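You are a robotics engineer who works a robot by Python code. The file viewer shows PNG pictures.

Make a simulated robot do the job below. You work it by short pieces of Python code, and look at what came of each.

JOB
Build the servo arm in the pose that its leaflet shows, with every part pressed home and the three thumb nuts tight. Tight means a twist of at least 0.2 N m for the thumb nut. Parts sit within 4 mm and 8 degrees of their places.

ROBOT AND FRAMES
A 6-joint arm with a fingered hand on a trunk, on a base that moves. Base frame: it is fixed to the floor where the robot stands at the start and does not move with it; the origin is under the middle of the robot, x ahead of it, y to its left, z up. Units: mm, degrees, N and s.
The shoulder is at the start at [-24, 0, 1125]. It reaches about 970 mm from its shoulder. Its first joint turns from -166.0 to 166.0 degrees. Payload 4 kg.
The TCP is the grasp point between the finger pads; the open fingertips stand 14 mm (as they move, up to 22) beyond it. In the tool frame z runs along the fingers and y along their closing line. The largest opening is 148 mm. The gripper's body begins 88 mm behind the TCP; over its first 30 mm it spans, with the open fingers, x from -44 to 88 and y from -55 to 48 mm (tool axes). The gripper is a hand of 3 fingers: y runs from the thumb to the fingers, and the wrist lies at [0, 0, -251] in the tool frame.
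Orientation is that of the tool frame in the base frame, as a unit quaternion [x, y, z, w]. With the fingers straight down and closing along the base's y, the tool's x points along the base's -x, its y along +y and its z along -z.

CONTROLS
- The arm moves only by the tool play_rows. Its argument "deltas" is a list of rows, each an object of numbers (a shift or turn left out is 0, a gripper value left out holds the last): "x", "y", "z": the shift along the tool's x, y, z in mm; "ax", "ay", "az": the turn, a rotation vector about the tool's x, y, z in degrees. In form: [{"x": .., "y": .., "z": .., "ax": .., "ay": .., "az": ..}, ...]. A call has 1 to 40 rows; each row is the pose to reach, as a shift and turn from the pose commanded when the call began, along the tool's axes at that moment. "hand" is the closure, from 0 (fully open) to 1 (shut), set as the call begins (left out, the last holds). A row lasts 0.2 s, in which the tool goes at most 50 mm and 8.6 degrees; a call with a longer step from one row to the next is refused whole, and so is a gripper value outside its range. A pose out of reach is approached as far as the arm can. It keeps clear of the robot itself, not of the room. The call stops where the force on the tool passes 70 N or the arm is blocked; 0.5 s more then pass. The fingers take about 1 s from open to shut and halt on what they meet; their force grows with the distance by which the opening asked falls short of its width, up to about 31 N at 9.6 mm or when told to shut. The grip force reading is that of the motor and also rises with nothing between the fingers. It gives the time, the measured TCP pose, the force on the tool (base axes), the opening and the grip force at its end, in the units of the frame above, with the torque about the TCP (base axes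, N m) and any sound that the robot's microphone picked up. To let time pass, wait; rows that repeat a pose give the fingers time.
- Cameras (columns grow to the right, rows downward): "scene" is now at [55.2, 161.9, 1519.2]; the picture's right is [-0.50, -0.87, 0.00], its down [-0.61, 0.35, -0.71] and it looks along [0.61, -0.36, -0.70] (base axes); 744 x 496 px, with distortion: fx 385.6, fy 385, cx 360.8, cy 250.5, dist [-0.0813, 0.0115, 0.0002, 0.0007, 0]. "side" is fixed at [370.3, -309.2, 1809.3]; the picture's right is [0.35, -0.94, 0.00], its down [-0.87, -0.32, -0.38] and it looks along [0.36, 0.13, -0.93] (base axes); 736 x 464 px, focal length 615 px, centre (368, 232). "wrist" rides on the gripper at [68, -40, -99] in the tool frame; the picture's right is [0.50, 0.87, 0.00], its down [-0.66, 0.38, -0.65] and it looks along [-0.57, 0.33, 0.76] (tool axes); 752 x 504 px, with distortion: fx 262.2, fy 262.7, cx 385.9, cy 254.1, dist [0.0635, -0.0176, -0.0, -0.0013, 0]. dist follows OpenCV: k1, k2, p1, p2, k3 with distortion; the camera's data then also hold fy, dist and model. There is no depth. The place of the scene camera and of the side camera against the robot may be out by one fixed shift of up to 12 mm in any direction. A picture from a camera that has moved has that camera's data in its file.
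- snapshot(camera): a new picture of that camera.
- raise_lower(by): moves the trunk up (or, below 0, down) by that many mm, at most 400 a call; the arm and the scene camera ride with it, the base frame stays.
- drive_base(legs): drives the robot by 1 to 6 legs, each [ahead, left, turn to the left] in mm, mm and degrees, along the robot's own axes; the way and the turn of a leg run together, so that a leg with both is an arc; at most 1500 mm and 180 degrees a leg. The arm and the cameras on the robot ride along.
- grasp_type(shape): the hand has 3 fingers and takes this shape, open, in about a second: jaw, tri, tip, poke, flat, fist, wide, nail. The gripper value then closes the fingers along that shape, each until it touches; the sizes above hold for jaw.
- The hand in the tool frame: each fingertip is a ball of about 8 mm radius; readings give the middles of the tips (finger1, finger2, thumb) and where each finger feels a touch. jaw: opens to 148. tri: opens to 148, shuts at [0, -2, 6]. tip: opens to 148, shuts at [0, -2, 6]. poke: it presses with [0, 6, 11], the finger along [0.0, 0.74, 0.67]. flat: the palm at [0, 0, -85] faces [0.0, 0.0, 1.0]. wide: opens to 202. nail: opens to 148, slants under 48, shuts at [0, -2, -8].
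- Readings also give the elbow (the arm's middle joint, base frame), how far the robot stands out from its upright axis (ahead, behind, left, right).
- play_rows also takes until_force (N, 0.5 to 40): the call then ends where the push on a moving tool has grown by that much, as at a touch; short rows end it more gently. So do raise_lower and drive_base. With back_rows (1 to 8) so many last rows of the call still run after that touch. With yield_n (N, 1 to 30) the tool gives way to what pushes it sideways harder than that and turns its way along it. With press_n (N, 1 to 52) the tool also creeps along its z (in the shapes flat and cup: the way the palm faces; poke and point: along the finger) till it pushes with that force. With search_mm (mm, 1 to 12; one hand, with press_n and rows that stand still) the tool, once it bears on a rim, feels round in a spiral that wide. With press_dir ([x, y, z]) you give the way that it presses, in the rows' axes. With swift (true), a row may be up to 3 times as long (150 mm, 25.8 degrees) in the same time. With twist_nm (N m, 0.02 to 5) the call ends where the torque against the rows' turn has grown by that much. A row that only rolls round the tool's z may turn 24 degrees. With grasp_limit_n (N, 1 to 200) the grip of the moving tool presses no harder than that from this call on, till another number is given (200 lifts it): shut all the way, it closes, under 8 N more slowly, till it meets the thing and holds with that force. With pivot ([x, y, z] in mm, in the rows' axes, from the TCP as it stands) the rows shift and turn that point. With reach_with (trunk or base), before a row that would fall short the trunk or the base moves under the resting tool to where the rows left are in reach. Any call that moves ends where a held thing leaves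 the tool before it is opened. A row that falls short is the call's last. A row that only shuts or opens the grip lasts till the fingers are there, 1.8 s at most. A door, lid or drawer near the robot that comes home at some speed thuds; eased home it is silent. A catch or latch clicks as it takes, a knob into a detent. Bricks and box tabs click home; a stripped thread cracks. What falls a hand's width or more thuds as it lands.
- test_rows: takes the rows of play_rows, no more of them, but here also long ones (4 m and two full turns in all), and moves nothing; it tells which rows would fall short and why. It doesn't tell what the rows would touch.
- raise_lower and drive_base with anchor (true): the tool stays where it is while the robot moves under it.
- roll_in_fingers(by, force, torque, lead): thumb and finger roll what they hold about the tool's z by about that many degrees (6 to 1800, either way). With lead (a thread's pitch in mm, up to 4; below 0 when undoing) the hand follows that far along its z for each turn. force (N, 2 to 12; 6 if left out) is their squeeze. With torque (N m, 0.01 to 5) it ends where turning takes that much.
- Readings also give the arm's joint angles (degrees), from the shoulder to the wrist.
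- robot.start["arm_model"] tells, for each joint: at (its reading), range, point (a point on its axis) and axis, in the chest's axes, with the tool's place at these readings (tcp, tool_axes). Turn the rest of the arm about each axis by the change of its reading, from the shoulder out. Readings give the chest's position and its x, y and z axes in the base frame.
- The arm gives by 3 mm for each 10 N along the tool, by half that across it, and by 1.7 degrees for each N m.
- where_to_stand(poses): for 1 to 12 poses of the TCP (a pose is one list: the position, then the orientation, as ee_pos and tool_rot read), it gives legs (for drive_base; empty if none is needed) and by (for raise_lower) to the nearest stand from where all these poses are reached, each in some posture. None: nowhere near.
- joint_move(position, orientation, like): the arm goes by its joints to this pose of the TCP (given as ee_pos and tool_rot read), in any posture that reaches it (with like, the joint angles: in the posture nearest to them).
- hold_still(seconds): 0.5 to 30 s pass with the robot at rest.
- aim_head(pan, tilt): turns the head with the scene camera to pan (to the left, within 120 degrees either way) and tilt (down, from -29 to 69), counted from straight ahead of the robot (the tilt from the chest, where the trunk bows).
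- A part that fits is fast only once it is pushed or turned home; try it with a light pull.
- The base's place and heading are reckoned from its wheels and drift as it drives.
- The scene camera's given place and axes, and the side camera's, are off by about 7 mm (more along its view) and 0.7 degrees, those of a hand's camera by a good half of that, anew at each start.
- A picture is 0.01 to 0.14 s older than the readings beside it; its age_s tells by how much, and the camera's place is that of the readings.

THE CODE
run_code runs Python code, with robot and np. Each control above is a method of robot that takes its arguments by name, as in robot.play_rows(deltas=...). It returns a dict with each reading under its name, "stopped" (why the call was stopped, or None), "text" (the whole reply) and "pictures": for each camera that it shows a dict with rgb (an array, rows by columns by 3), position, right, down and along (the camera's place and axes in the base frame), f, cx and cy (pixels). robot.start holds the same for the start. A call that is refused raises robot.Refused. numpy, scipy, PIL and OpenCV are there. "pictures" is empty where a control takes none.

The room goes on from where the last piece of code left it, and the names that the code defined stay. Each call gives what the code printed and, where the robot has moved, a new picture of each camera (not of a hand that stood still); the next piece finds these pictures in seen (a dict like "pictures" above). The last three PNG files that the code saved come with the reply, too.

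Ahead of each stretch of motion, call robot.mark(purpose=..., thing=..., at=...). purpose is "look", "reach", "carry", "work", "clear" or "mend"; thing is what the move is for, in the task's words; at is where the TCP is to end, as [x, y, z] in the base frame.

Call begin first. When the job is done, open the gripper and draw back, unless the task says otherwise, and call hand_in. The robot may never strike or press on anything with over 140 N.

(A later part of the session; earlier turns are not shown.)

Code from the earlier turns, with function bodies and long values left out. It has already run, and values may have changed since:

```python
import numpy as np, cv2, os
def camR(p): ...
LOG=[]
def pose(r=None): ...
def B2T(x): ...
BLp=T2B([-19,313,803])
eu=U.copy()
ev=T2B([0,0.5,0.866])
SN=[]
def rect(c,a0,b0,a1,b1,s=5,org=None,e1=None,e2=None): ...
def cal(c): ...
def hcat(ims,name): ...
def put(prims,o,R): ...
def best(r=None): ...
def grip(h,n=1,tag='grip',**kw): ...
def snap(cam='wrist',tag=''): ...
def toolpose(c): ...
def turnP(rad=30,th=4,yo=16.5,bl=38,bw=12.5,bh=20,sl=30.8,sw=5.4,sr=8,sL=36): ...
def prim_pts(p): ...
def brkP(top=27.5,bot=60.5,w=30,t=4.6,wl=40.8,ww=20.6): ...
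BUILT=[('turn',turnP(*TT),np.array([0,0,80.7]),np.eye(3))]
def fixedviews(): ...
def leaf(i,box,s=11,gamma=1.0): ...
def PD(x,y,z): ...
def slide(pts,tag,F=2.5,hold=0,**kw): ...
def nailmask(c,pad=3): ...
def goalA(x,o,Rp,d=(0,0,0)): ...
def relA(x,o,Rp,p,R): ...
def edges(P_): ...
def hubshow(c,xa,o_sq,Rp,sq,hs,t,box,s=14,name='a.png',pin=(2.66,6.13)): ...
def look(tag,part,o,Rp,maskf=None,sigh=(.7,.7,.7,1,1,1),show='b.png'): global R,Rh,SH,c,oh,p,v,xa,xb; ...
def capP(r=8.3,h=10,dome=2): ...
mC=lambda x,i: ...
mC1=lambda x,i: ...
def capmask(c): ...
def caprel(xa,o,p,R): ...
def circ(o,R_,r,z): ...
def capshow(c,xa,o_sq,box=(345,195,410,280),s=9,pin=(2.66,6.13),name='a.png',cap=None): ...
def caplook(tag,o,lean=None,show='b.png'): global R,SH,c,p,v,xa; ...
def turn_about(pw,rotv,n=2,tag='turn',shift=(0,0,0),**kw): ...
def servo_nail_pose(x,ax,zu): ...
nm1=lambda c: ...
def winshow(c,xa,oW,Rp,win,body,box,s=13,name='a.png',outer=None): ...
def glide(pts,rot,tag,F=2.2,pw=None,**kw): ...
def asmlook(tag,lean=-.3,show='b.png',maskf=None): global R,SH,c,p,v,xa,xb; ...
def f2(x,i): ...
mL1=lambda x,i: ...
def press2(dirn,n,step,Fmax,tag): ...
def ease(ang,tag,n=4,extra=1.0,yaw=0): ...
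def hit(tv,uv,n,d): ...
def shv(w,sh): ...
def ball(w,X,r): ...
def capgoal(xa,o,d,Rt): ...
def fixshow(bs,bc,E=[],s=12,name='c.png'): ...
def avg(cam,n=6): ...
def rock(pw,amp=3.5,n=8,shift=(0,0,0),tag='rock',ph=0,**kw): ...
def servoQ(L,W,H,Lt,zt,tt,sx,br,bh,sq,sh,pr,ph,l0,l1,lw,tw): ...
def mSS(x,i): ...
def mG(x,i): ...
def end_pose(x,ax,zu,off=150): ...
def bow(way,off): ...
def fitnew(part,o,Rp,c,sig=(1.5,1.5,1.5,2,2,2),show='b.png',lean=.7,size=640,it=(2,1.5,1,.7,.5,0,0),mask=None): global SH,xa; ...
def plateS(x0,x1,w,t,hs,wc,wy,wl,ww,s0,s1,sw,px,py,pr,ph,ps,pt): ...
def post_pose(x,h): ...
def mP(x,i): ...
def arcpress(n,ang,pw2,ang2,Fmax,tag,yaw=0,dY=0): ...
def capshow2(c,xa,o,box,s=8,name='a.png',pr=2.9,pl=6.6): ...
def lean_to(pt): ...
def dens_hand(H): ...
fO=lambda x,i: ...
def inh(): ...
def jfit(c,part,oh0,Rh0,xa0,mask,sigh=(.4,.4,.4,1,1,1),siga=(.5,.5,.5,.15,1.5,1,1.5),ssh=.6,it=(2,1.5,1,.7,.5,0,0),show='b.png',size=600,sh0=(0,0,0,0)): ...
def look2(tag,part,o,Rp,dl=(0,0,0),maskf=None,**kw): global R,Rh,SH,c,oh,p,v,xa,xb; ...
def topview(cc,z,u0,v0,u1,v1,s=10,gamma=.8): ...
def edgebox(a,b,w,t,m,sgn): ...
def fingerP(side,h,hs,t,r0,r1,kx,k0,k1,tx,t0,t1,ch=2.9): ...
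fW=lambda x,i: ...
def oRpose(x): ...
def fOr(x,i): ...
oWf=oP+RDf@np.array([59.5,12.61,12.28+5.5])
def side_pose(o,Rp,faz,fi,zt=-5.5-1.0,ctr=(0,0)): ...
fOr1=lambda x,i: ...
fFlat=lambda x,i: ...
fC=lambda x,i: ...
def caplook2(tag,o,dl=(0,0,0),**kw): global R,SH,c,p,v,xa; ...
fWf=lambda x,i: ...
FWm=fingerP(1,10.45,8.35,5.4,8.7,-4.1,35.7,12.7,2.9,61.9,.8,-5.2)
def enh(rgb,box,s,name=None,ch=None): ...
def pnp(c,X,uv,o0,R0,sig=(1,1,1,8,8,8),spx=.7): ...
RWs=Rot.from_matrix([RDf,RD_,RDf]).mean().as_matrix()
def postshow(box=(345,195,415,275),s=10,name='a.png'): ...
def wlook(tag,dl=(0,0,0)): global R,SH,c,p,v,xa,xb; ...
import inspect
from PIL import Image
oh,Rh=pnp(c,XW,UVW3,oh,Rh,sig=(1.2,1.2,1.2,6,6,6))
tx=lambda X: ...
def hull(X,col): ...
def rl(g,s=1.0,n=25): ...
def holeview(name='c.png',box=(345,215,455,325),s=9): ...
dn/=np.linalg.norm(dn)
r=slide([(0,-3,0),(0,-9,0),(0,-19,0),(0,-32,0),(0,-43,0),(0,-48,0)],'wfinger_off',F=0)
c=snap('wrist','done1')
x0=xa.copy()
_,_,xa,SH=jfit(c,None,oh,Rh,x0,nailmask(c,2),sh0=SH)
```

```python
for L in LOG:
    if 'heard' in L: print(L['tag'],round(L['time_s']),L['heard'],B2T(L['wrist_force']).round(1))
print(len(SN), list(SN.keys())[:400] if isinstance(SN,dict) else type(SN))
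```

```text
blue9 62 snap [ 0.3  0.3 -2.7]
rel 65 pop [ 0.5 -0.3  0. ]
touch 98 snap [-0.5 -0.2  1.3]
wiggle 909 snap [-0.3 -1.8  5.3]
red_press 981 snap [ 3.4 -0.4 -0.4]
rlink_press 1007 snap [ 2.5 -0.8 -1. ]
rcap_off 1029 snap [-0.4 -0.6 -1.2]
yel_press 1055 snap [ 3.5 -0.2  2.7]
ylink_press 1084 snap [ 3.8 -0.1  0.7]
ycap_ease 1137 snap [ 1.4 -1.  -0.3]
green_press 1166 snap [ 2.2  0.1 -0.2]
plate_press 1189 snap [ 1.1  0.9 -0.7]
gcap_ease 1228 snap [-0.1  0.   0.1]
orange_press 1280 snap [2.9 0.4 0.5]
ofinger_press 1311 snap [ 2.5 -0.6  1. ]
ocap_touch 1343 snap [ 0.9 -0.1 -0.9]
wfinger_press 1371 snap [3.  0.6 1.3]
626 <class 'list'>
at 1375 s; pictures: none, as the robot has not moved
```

```python
for L in LOG:
    if 885<L['time_s']<985: print(L['tag'],round(L['time_s'],1),B2T(L['ee_pos']).round(1),B2T(L.get('mean force',L['wrist_force'])).round(1),L['opening'],L.get('heard',''),L['stopped'] or '')
print([(i,s.get('tag'),s.get('cam')) for i,s in enumerate(SN)][:120])
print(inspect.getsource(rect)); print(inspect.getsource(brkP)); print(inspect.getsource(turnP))
for n,pr,o_,RR in BUILT:
    X=np.concatenate([prim_pts(q) for q in put(pr,o_,RR)]); print(n,np.round(o_,1),X.min(0).round(1),X.max(0).round(1))
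```

```text
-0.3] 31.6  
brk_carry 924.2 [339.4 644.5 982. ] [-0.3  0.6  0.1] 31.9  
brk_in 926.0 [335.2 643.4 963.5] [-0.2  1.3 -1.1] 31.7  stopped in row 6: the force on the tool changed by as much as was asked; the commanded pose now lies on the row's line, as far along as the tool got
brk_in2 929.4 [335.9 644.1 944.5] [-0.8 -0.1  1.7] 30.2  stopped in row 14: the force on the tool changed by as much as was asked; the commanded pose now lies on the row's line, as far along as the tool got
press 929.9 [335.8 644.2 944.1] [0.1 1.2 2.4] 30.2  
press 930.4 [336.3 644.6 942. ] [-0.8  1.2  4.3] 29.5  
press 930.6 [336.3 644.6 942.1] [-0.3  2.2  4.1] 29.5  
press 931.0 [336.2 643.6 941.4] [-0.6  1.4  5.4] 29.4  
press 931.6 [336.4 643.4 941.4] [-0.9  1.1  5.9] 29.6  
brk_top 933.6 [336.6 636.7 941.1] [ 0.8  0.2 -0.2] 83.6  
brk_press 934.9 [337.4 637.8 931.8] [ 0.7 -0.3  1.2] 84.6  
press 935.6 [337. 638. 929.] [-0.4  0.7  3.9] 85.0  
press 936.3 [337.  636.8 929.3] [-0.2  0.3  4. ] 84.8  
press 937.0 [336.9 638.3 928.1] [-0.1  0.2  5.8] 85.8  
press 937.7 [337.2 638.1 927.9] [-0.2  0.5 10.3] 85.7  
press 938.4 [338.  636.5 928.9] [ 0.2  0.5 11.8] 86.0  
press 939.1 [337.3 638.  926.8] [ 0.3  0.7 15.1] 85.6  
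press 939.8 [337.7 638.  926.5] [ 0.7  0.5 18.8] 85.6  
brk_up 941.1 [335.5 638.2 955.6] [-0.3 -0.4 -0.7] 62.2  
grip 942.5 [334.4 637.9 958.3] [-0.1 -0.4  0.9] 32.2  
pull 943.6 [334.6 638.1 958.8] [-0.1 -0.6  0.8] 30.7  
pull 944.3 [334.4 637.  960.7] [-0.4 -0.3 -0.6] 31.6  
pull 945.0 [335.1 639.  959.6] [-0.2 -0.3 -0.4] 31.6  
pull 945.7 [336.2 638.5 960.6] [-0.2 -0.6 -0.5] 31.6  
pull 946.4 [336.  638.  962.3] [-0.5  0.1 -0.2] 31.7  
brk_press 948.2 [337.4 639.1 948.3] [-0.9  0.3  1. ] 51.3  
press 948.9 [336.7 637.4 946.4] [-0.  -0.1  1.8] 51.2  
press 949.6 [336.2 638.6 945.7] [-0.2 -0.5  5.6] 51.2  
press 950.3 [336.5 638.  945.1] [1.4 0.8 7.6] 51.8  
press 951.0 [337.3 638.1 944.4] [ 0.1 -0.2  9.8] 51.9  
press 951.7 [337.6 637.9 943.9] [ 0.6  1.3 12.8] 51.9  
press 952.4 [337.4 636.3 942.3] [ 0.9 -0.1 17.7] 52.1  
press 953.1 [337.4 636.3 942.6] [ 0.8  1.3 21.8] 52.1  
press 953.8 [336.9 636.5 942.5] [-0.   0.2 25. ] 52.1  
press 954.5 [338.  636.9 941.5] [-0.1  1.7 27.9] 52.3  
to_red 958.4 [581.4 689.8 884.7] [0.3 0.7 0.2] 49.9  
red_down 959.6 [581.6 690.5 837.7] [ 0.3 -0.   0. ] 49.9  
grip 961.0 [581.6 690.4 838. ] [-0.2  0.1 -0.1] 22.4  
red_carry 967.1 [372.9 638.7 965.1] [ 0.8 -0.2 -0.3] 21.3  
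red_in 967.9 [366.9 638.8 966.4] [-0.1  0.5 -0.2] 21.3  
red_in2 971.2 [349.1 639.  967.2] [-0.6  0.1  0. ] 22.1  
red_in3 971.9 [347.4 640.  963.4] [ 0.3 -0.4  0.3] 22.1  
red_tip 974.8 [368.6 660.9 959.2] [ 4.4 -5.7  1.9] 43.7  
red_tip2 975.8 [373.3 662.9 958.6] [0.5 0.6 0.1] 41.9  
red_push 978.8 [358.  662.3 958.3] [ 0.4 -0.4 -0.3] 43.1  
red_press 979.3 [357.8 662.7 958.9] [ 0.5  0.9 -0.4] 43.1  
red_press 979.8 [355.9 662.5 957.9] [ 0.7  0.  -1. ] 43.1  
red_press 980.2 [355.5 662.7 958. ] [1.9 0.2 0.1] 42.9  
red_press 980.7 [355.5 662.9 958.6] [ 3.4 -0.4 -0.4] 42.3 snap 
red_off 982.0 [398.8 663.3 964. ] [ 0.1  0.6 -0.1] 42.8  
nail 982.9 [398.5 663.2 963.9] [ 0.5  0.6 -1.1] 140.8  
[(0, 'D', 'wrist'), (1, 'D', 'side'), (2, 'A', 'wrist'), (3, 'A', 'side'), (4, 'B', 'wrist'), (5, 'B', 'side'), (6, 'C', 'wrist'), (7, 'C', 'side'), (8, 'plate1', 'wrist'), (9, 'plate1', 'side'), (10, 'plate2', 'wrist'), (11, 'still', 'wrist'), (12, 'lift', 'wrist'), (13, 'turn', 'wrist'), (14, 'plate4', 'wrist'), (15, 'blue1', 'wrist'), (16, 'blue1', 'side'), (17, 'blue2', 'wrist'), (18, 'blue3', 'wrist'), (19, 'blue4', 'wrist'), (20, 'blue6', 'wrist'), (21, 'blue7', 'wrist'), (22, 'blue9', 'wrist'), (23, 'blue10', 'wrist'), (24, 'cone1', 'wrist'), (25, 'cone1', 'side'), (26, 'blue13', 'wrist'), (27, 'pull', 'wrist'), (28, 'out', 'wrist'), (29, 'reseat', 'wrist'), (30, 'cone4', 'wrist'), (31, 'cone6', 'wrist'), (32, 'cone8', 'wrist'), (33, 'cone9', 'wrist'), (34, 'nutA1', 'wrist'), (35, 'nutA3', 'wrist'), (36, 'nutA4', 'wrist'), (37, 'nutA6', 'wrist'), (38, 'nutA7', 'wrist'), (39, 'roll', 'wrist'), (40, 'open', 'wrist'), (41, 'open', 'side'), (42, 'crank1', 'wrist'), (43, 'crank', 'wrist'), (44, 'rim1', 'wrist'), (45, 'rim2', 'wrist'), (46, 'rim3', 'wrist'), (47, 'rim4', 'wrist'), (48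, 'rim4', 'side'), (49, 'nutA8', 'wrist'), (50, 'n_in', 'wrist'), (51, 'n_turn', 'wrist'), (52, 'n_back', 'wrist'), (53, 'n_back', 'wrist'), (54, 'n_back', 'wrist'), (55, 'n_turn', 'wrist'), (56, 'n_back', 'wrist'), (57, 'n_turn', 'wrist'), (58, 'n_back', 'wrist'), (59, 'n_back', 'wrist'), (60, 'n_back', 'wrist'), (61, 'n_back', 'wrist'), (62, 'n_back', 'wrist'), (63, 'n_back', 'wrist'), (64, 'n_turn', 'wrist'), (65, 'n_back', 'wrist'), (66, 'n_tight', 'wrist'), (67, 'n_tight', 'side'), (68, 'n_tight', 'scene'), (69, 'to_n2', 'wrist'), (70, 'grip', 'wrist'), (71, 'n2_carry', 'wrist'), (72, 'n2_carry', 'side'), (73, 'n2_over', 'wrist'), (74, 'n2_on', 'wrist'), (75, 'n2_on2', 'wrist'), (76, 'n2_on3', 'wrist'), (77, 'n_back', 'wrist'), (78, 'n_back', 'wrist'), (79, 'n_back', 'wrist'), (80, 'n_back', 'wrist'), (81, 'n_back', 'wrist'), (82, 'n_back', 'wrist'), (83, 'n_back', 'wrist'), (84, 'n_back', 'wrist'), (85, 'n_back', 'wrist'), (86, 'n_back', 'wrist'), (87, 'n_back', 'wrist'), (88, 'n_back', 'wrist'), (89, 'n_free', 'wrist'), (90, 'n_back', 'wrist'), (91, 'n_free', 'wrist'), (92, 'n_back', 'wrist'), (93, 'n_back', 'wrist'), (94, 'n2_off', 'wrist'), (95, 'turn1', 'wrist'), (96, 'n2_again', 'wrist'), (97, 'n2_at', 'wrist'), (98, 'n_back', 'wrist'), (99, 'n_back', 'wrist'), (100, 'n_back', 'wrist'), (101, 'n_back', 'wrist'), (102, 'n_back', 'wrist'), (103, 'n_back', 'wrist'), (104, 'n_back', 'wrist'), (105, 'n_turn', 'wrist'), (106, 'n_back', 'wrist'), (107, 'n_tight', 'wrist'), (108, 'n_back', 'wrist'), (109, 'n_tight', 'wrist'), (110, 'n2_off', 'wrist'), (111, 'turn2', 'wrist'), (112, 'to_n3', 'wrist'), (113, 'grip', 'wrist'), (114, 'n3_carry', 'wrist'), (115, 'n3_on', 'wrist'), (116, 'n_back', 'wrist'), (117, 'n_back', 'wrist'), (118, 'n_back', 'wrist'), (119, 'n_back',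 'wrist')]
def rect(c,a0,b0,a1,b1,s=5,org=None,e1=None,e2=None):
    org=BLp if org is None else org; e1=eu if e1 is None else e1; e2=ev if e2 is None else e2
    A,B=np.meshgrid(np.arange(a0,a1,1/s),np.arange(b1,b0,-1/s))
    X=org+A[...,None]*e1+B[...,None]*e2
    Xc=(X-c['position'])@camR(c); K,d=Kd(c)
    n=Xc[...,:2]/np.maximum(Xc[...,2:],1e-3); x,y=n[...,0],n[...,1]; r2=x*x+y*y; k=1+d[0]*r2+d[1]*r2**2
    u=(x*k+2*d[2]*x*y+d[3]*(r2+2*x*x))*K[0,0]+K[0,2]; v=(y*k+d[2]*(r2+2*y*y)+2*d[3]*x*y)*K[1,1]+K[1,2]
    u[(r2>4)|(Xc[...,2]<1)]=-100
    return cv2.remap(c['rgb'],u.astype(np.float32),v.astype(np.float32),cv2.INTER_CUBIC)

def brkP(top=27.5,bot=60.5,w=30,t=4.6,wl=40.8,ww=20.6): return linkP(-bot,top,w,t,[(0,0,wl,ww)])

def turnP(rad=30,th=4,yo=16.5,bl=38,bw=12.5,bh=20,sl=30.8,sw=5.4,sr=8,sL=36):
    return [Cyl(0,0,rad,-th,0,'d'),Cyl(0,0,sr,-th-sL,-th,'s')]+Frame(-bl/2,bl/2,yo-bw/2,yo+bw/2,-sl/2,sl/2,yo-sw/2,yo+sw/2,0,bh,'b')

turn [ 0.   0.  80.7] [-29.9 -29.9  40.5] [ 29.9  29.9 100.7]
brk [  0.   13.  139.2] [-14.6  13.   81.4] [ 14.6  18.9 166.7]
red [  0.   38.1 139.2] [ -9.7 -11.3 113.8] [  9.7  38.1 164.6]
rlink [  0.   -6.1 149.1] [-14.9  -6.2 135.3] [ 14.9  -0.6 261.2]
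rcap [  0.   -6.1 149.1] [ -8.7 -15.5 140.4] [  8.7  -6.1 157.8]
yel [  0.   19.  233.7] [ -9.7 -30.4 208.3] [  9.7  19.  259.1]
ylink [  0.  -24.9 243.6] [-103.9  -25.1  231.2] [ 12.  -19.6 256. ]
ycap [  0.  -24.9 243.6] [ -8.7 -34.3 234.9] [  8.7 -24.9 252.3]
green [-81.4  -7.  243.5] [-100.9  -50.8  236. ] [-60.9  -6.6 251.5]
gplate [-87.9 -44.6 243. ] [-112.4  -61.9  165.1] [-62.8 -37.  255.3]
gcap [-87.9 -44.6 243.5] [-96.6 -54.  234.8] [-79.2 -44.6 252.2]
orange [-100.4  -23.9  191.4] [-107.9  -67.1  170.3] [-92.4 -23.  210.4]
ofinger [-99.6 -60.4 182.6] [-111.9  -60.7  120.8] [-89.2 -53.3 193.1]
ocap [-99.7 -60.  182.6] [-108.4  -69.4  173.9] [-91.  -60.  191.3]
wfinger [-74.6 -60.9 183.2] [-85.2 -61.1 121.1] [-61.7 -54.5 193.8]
at 1375 s; pictures: none, as the robot has not moved
```

```python
print(BLp,eu,ev)
ims=[leaf(i,(-5,-5,345,225),s=2) for i in (0,2,4,6)]
W,H=ims[0].size; M=Image.new('RGB',(2*W,2*H))
for k,i in enumerate(ims): M.paste(i,((k%2)*W,(k//2)*H))
M.save('a.png')
import os; print([f for f in os.listdir('.') if f.endswith('.png')])
print([(i,s.get('tag'),s.get('cam')) for i,s in enumerate(SN)][120:])
```

```text
p_press', 'scene'), (350, 'ycap_press', 'side'), (351, 'ycap_press', 'side'), (352, 'ycap_press', 'scene'), (353, 'ycap13', 'wrist'), (354, 'rock', 'side'), (355, 'rock', 'scene'), (356, 'ycap14', 'wrist'), (357, 'ycap_ease', 'side'), (358, 'ycap_ease', 'scene'), (359, 'ycap_ease', 'side'), (360, 'ycap_ease', 'scene'), (361, 'ycap15', 'wrist'), (362, 'ycap_back', 'side'), (363, 'ycap_back', 'scene'), (364, 'ycap_back', 'side'), (365, 'ycap_back', 'scene'), (366, 'ycap16', 'wrist'), (367, 'ycap17', 'wrist'), (368, 'ycap_press', 'side'), (369, 'ycap_press', 'scene'), (370, 'ycap_press', 'side'), (371, 'ycap_press', 'scene'), (372, 'ycap_press',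 'side'), (373, 'ycap18', 'wrist'), (374, 'ycap_open', 'side'), (375, 'ycap_open', 'scene'), (376, 'grip', 'side'), (377, 'pullA', 'wrist'), (378, 'ycap_pull', 'side'), (379, 'pullB', 'wrist'), (380, 'ycap_pull', 'side'), (381, 'ycap_pull', 'scene'), (382, 'to_green', 'wrist'), (383, 'green_down', 'wrist'), (384, 'green_grip', 'wrist'), (385, 'green_lift', 'wrist'), (386, 'green_carry', 'wrist'), (387, 'green1', 'wrist'), (388, 'green_carry', 'side'), (389, 'green_carry', 'scene'), (390, 'green2', 'wrist'), (391, 'green_in', 'side'), (392, 'green_in', 'scene'), (393, 'green_in', 'side'), (394, 'green_in', 'scene'), (395, 'green3', 'wrist'), (396, 'green_in2', 'side'), (397, 'green_in2', 'scene'), (398, 'green4', 'wrist'), (399, 'green_in3', 'side'), (400, 'green_in3', 'scene'), (401, 'green5', 'wrist'), (402, 'green_in4', 'side'), (403, 'green_in4', 'scene'), (404, 'green6', 'wrist'), (405, 'green_press', 'side'), (406, 'green_press', 'scene'), (407, 'asm11', 'wrist'), (408, 'green_off', 'side'), (409, 'green_off', 'scene'), (410, 'green_off', 'side'), (411, 'green_off', 'scene'), (412, 'green_off', 'side'), (413, 'green_off', 'scene'), (414, 'to_plate', 'wrist'), (415, 'plate_down', 'wrist'), (416, 'plate_grip', 'wrist'), (417, 'plate_lift', 'wrist'), (418, 'plate_carry', 'wrist'), (419, 'plate1', 'wrist'), (420, 'plate_carry', 'side'), (421, 'plate_carry', 'scene'), (422, 'plate2', 'wrist'), (423, 'plate_pin', 'side'), (424, 'plate_pin', 'scene'), (425, 'plate3', 'wrist'), (426, 'plate_sq', 'side'), (427, 'plate_sq', 'scene'), (428, 'plate4', 'wrist'), (429, 'plate_press', 'side'), (430, 'plate_press', 'scene'), (431, 'asm12', 'wrist'), (432, 'plate_off', 'side'), (433, 'plate_off', 'scene'), (434, 'to_gcap', 'wrist'), (435, 'gcap_grip', 'wrist'), (436, 'gcap_carry', 'wrist'),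 (437, 'gcap1', 'wrist'), (438, 'gcap_carry', 'side'), (439, 'gcap_carry', 'scene'), (440, 'gcap2', 'wrist'), (441, 'gcap_on', 'side'), (442, 'gcap_on', 'scene'), (443, 'gcap3', 'wrist'), (444, 'gcap_on2', 'side'), (445, 'gcap_on2', 'scene'), (446, 'gcap4', 'wrist'), (447, 'gcap_press', 'side'), (448, 'gcap_press', 'scene'), (449, 'gcap_press', 'side'), (450, 'gcap_press', 'scene'), (451, 'gcap5', 'wrist'), (452, 'gcap_centre', 'side'), (453, 'gcap_centre', 'scene'), (454, 'gcap6', 'wrist'), (455, 'gcap_back', 'side'), (456, 'gcap_back', 'scene'), (457, 'gcap_back', 'side'), (458, 'gcap_back', 'scene'), (459, 'gcap7', 'wrist'), (460, 'gcap_press', 'side'), (461, 'gcap_press', 'scene'), (462, 'gcap_press', 'side'), (463, 'gcap_press', 'scene'), (464, 'gcap8', 'wrist'), (465, 'gcap_ease', 'side'), (466, 'gcap_ease', 'scene'), (467, 'gcap_ease', 'side'), (468, 'gcap_ease', 'scene'), (469, 'hold0', 'wrist'), (470, 'to_ycap_hold', 'side'), (471, 'to_ycap_hold', 'scene'), (472, 'hold1', 'wrist'), (473, 'brk_upright', 'side'), (474, 'brk_upright', 'scene'), (475, 'brk_upright', 'side'), (476, 'brk_upright', 'scene'), (477, 'brk_upright', 'wrist'), (478, 'rest', 'wrist'), (479, 'ycap_back', 'side'), (480, 'ycap_back', 'scene'), (481, 'to_orange', 'wrist'), (482, 'orange_down', 'wrist'), (483, 'grip', 'wrist'), (484, 'orange_shift', 'wrist'), (485, 'grip', 'wrist'), (486, 'orange_carry', 'wrist'), (487, 'orange_pre', 'wrist'), (488, 'orange_carry', 'side'), (489, 'orange_carry', 'scene'), (490, 'orange_carry', 'side'), (491, 'orange_carry', 'scene'), (492, 'orange_in', 'wrist'), (493, 'orange_in', 'side'), (494, 'orange_in', 'scene'), (495, 'orange_in', 'side'), (496, 'orange_in', 'scene'), (497, 'orange_in2', 'wrist'), (498, 'orange_in2', 'side'), (499, 'orange_in2', 'scene'), (500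, 'orange_in3', 'wrist'), (501, 'orange_in3', 'side'), (502, 'orange_in3', 'scene'), (503, 'orange_in3', 'side'), (504, 'orange_in3', 'scene'), (505, 'orange_in3', 'side'), (506, 'orange_in3', 'scene'), (507, 'orange_in4', 'wrist'), (508, 'orange_in4', 'side'), (509, 'orange_in4', 'scene'), (510, 'orange_in5', 'wrist'), (511, 'orange_in5', 'side'), (512, 'orange_in5', 'scene'), (513, 'orange_press', 'wrist'), (514, 'orange_press', 'side'), (515, 'orange_press', 'scene'), (516, 'orange_off', 'wrist'), (517, 'orange_off', 'side'), (518, 'orange_off', 'scene'), (519, 'orange_off', 'side'), (520, 'orange_off', 'scene'), (521, 'to_ofinger', 'wrist'), (522, 'ofinger_flatten', 'wrist'), (523, 'ofinger_floor', 'wrist'), (524, 'grip', 'wrist'), (525, 'ofinger_lift', 'wrist'), (526, 'ofinger_carry', 'wrist'), (527, 'ofinger_pre', 'wrist'), (528, 'ofinger_carry', 'side'), (529, 'ofinger_carry', 'scene'), (530, 'ofinger_pin', 'wrist'), (531, 'ofinger_pin', 'side'), (532, 'ofinger_pin', 'scene'), (533, 'ofinger_pin', 'side'), (534, 'ofinger_pin', 'scene'), (535, 'ofinger_on', 'wrist'), (536, 'ofinger_on', 'side'), (537, 'ofinger_on', 'scene'), (538, 'ofinger_on', 'side'), (539, 'ofinger_on', 'scene'), (540, 'ofinger_on2', 'wrist'), (541, 'ofinger_on2', 'side'), (542, 'ofinger_on2', 'scene'), (543, 'ofinger_on2', 'side'), (544, 'ofinger_on2', 'scene'), (545, 'ofinger_press', 'wrist'), (546, 'ofinger_press', 'side'), (547, 'ofinger_press', 'scene'), (548, 'ofinger_off', 'wrist'), (549, 'ofinger_off', 'side'), (550, 'ofinger_off', 'scene'), (551, 'to_ocap', 'wrist'), (552, 'ocap_down', 'wrist'), (553, 'grip', 'wrist'), (554, 'ocap_carry', 'wrist'), (555, 'ocap_pre', 'wrist'), (556, 'ocap_carry', 'side'), (557, 'ocap_carry', 'scene'), (558, 'ocap_carry', 'side'), (559, 'ocap_carry', 'scene'),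 (560, 'ocap_on', 'wrist'), (561, 'ocap_on', 'side'), (562, 'ocap_on', 'scene'), (563, 'ocap_on', 'side'), (564, 'ocap_on', 'scene'), (565, 'ocap_press', 'wrist'), (566, 'ocap_press', 'side'), (567, 'ocap_press', 'scene'), (568, 'ocap_press', 'side'), (569, 'ocap_press', 'scene'), (570, 'ocap_back', 'side'), (571, 'ocap_back', 'scene'), (572, 'ocap_free', 'wrist'), (573, 'ocap_back', 'side'), (574, 'ocap_back', 'scene'), (575, 'ocap_press', 'wrist'), (576, 'ocap_press', 'side'), (577, 'ocap_press', 'scene'), (578, 'ocap_leave', 'side'), (579, 'ocap_leave', 'scene'), (580, 'ocap_touch', 'wrist'), (581, 'ocap_touch', 'side'), (582, 'ocap_touch', 'scene'), (583, 'to_wfinger', 'wrist'), (584, 'wfinger_hook', 'wrist'), (585, 'wfinger_drag', 'wrist'), (586, 'wfinger_down', 'wrist'), (587, 'grip', 'wrist'), (588, 'wfinger_lift', 'wrist'), (589, 'wfinger_carry', 'wrist'), (590, 'wfinger_pre', 'wrist'), (591, 'wfinger_carry', 'side'), (592, 'wfinger_carry', 'scene'), (593, 'wfinger_carry', 'side'), (594, 'wfinger_carry', 'scene'), (595, 'wfinger_near', 'wrist'), (596, 'wfinger_near', 'side'), (597, 'wfinger_near', 'scene'), (598, 'wfinger_near', 'side'), (599, 'wfinger_near', 'scene'), (600, 'wfinger_on', 'wrist'), (601, 'wfinger_on', 'side'), (602, 'wfinger_on', 'scene'), (603, 'wfinger_on', 'side'), (604, 'wfinger_on', 'scene'), (605, 'w', 'wrist'), (606, 'w2', 'wrist'), (607, 'wfinger_on', 'side'), (608, 'wfinger_on', 'scene'), (609, 'w3', 'wrist'), (610, 'wfinger_back', 'side'), (611, 'wfinger_back', 'scene'), (612, 'wfinger_back', 'side'), (613, 'wfinger_back', 'scene'), (614, 'w4', 'wrist'), (615, 'wfinger_in', 'side'), (616, 'wfinger_in', 'scene'), (617, 'w5', 'wrist'), (618, 'wfinger_in2', 'side'), (619, 'wfinger_in2', 'scene'), (620, 'w6', 'wrist'), (621, 'wfinger_press',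 'side'), (622, 'wfinger_press', 'scene'), (623, 'done1', 'wrist'), (624, 'wfinger_off', 'side'), (625, 'wfinger_off', 'scene')]
at 1375 s; pictures: a.png
```

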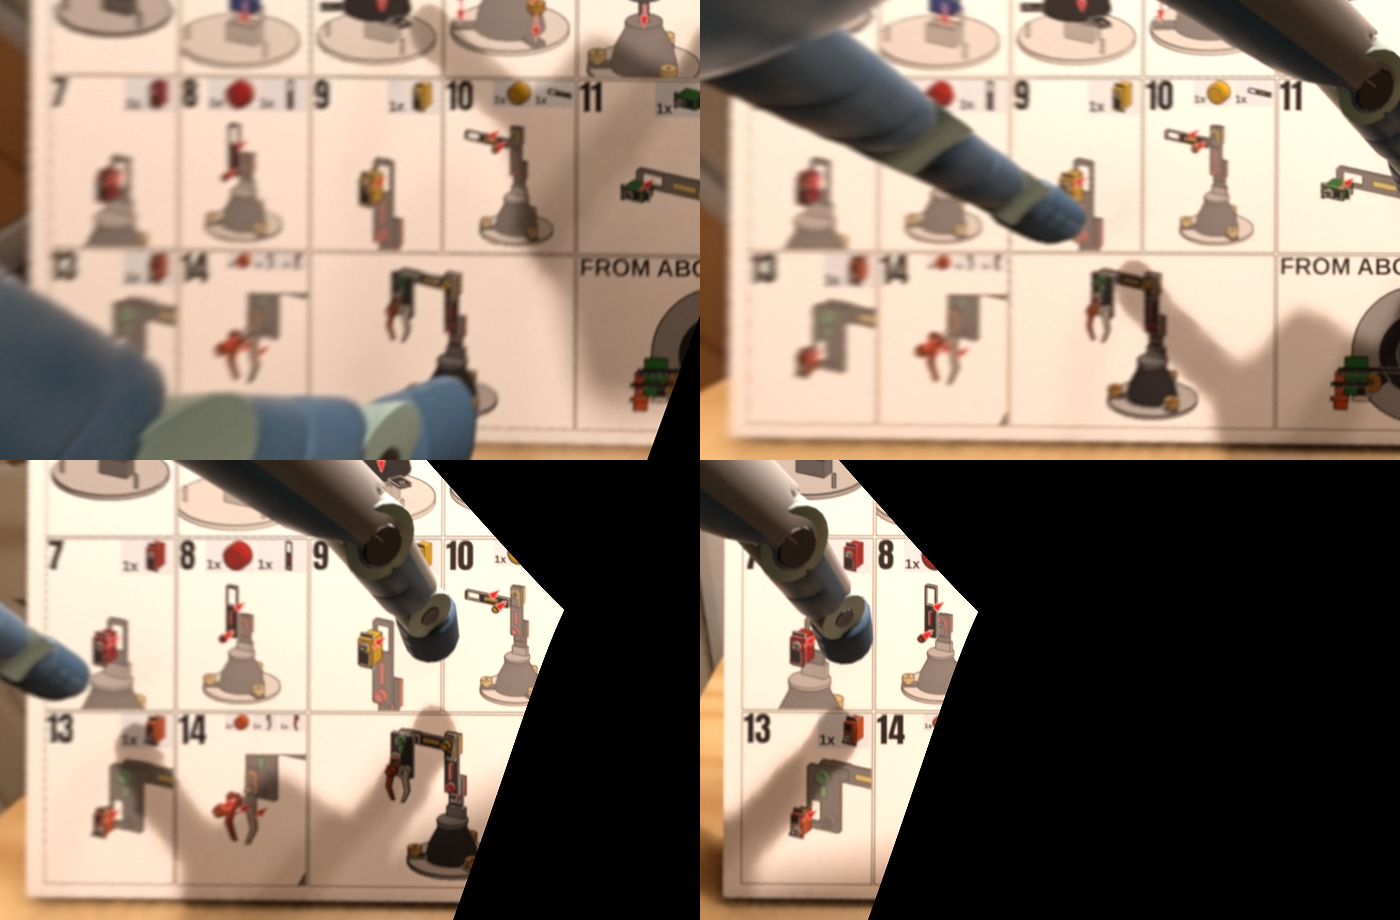

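```python
cands=[]
for i,s in enumerate(SN):
    if s.get('cam')!='wrist': continue
    try: w=cal(s)
    except Exception: continue
    X=BLp+330*eu+240*ev; Xc=(X-w['position'])@camR(w); nrm=np.cross(eu,ev)
    if Xc[2]>50 and np.hypot(*Xc[:2])<1.4*Xc[2] and (w['position']-X)@nrm>20:
        cands.append((round(float(np.linalg.norm(Xc)/max(.1,((w['position']-X)@nrm/np.linalg.norm(Xc)))**.5)),i,s['tag']))
print(sorted(cands)[:15])
sv,cv_=fixedviews()
for w,n in ((sv,'side'),(cv_,'scene')):
    w['rgb']=avg(n,12)
A=Image.fromarray(rect(sv,230,95,410,300,4)); B=Image.fromarray(rect(cv_,230,95,410,300,4)); hcat([A,B],'a.png')
ims=[leaf(i,(250,170,400,290),s=4) for _,i,_ in sorted(cands)[:6]]
if ims:
    W,H=ims[0].size; M=Image.new('RGB',(3*W,2*H))
    for k,i in enumerate(ims): M.paste(i,((k%3)*W,(k//3)*H))
    M.save('b.png')
print([(i,s.get('tag'),s.get('cam')) for i,s in enumerate(SN) if str(s.get('tag','')).startswith(('brk','turn','to_brk','to_turn','wig','tt'))])
```

```text
[(181, 0, 'D'), (246, 2, 'A')]
[(13, 'turn', 'wrist'), (95, 'turn1', 'wrist'), (111, 'turn2', 'wrist'), (136, 'turn3', 'wrist'), (138, 'turn3a', 'wrist'), (148, 'to_turn', 'wrist'), (149, 'turn_down', 'wrist'), (151, 'turn_carry', 'wrist'), (152, 'turn_carry', 'scene'), (153, 'turn_carry', 'side'), (154, 'turn_in', 'wrist'), (155, 'wiggle', 'wrist'), (156, 'to_brk', 'wrist'), (158, 'brk_lift', 'wrist'), (160, 'brk_carry', 'wrist'), (161, 'brk_carry', 'side'), (162, 'brk_carry', 'scene'), (163, 'brk_carry', 'side'), (164, 'brk_carry', 'scene'), (165, 'brk_in', 'wrist'), (166, 'brk_in2', 'wrist'), (168, 'brk_top', 'wrist'), (169, 'brk_top', 'side'), (170, 'brk_top', 'scene'), (473, 'brk_upright', 'side'), (474, 'brk_upright', 'scene'), (475, 'brk_upright', 'side'), (476, 'brk_upright', 'scene'), (477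, 'brk_upright', 'wrist')]
at 1375 s; pictures: a.png, b.png
```

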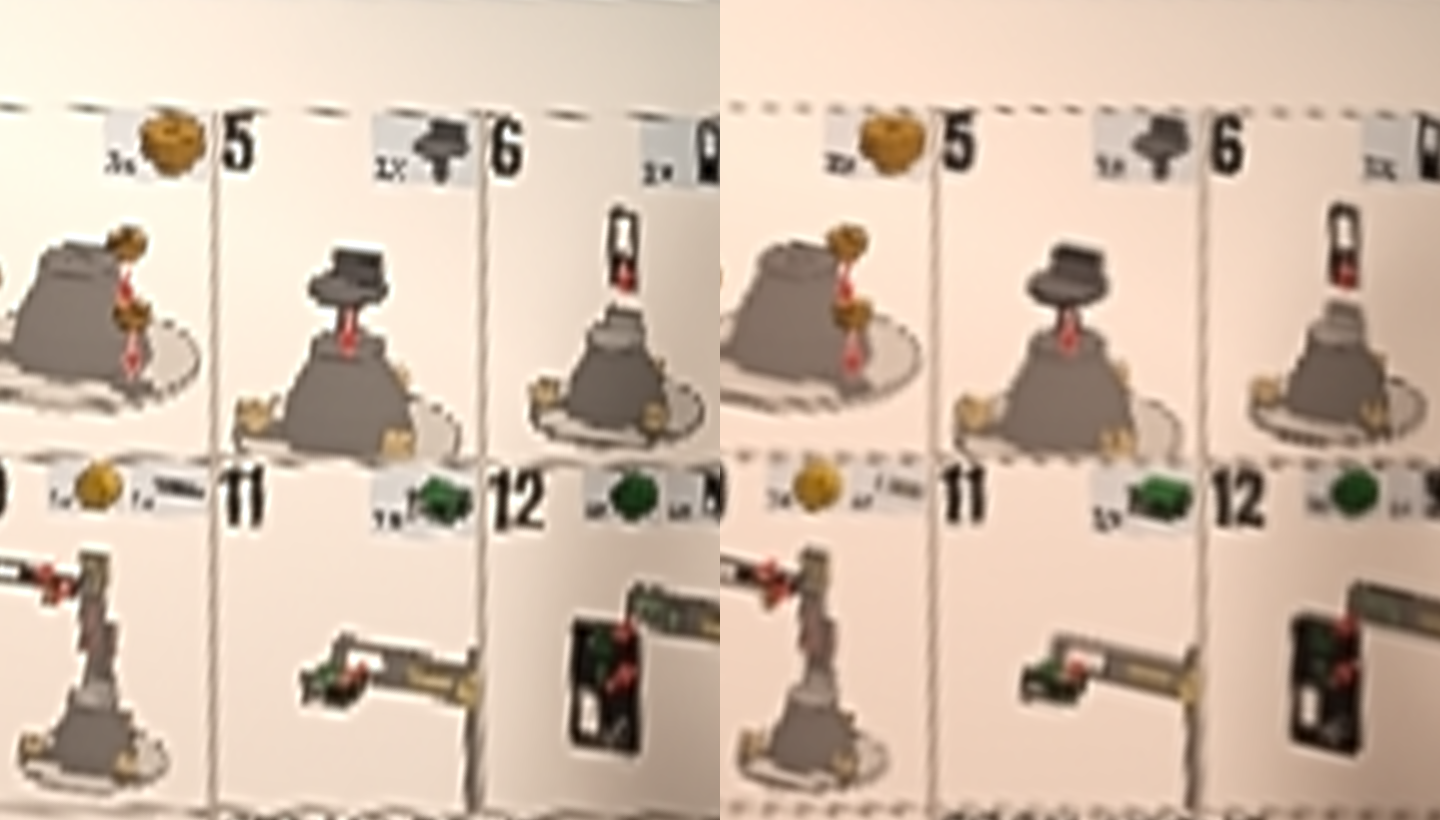

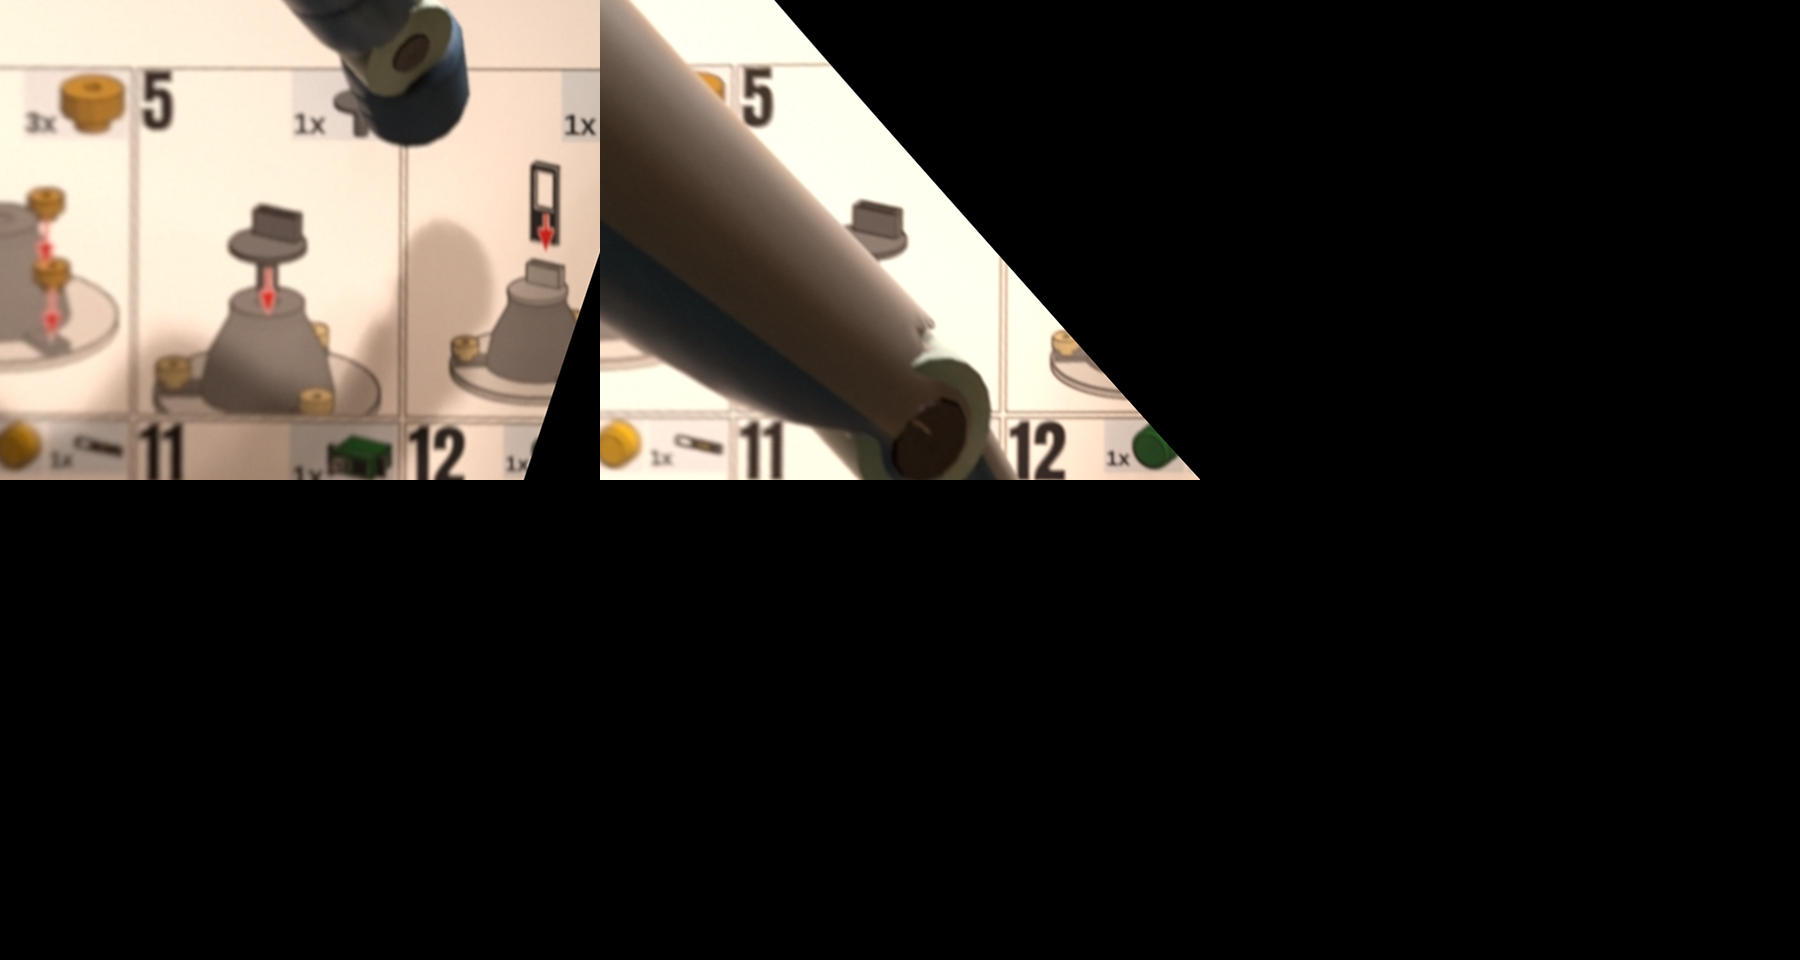

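```python
for L in LOG:
    if 895<L['time_s']<931:
        p_,R__=pose(L); print(L['tag'],round(L['time_s'],1),B2T(p_).round(1),'z',B2T(R__[:,2]).round(2),'y',B2T(R__[:,1]).round(2),B2T(L['wrist_force']).round(1),L['opening'],L.get('heard',''))
ims=[Image.fromarray(SN[i]['rgb']) for i in (156,157,158,160,165,166)]
M=Image.new('RGB',(752*3,504*2))
for k,i in enumerate(ims): M.paste(i,((k%3)*752,(k//3)*504))
M.save('a.png'); print([SN[i]['tag'] for i in range(148,180)])
```

```text
to_turn 895.3 [687.2 665.8 890. ] z [-0. -0. -1.] y [ 1.   -0.03 -0.  ] [-0.7  1.1  0.1] 78.3 
turn_down 897.5 [686.2 667.1 848. ] z [-0. -0. -1.] y [ 1.   -0.03 -0.  ] [-0.  -0.1  0.6] 78.3 
turn_up 898.1 [686.6 666.7 849.6] z [-0. -0. -1.] y [ 1.   -0.03 -0.  ] [-0.7 -0.4  0.5] 78.3 
grip 899.2 [686.6 666.7 849.4] z [-0. -0. -1.] y [ 1.   -0.03 -0.  ] [-0.8 -0.4  0.4] 55.8 
turn_carry 903.2 [344.  638.5 941.9] z [-0.    0.01 -1.  ] y [0.04 1.   0.01] [-0.1 -0.7 -0.8] 55.9 
turn_in 906.9 [345.1 637.7 896.9] z [-0.  0. -1.] y [0.02 1.   0.  ] [-1.1  0.2  0.8] 55.9 
wiggle 909.0 [345.8 637.1 898.8] z [-0. -0. -1.] y [ 0.02  1.   -0.  ] [-0.3 -1.8  5.3] 45.4 snap
turn_rel 910.3 [345.6 637.7 939. ] z [-0. -0. -1.] y [ 0.02  1.   -0.  ] [-0.6  0.7  0.3] 70.7 
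to_brk 913.7 [781.3 671.  858.7] z [ 0.  0. -1.] y [1.   0.01 0.  ] [ 0.6 -0.5 -0.3] 70.7 
brk_down 915.9 [780.1 670.2 820.5] z [-0.  0. -1.] y [ 1.   -0.01 -0.  ] [-0.4 -0.8  0.3] 70.7 
grip 917.2 [779.9 670.2 820.6] z [-0.  0. -1.] y [ 1.   -0.01 -0.  ] [-0.2  0.4  0.2] 34.4 
brk_lift 918.7 [781.6 664.1 869.6] z [-0.  0. -1.] y [ 1.   -0.01 -0.  ] [ 0.9 -0.3 -1.1] 33.7 
grip 919.4 [781.6 664.1 869.5] z [-0.  0. -1.] y [ 1.   -0.01 -0.  ] [-0.4 -0.3  0. ] 31.6 
brk_carry 924.2 [339.4 644.5 982. ] z [-0.99 -0.07 -0.11] y [-0.07  1.   -0.01] [-0.3  0.6  0.1] 31.9 
brk_in 926.0 [335.2 643.4 963.5] z [-0.99 -0.05 -0.11] y [-0.05  1.   -0.01] [-0.2  1.3 -1.1] 31.7 
brk_in2 929.4 [335.9 644.1 944.5] z [-0.99 -0.05 -0.11] y [-0.05  1.   -0.01] [-0.8 -0.1  1.7] 30.2 
press 929.9 [335.8 644.2 944.1] z [-0.99 -0.05 -0.11] y [-0.05  1.   -0.01] [0.1 1.2 2.4] 30.2 
press 930.4 [336.3 644.6 942. ] z [-0.99 -0.05 -0.11] y [-0.05  1.   -0.01] [-0.8  1.2  4.3] 29.5 
press 930.6 [336.3 644.6 942.1] z [-0.99 -0.05 -0.11] y [-0.05  1.   -0.01] [-0.3  2.2  4.1] 29.5 
['to_turn', 'turn_down', 'grip', 'turn_carry', 'turn_carry', 'turn_carry', 'turn_in', 'wiggle', 'to_brk', 'grip', 'brk_lift', 'grip', 'brk_carry', 'brk_carry', 'brk_carry', 'brk_carry', 'brk_carry', 'brk_in', 'brk_in2', 'press', 'brk_top', 'brk_top', 'brk_top', 'press', 'press', 'grip', 'pull', 'press', 'press', 'press', 'now', 'to_red']
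at 1375 s; pictures: none, as the robot has not moved
```

```python
def mont(idx,name,box=(200,100,560,400),s=2,cols=2,gamma=.7):
    ims=[]
    for i in idx:
        a=SN[i]['rgb'][box[1]:box[3],box[0]:box[2]]; a=(255*(a/255.)**gamma).astype(np.uint8); ims.append(Image.fromarray(a).resize((int(a.shape[1]*s),int(a.shape[0]*s)),Image.BICUBIC))
    W,H=ims[0].size; M=Image.new('RGB',(W*cols,H*((len(ims)+cols-1)//cols)))
    for k,i in enumerate(ims): M.paste(i,((k%cols)*W,(k//cols)*H))
    M.save(name)
mont([156,157,158,159],'a.png',box=(180,80,600,400),s=1.7)
mont([160,165,166,167],'b.png',box=(180,80,600,400),s=1.7)
mont([168,171,173,174],'c.png',box=(180,80,600,400),s=1.7)
```

```text
at 1375 s; pictures: a.png, b.png, c.png
```

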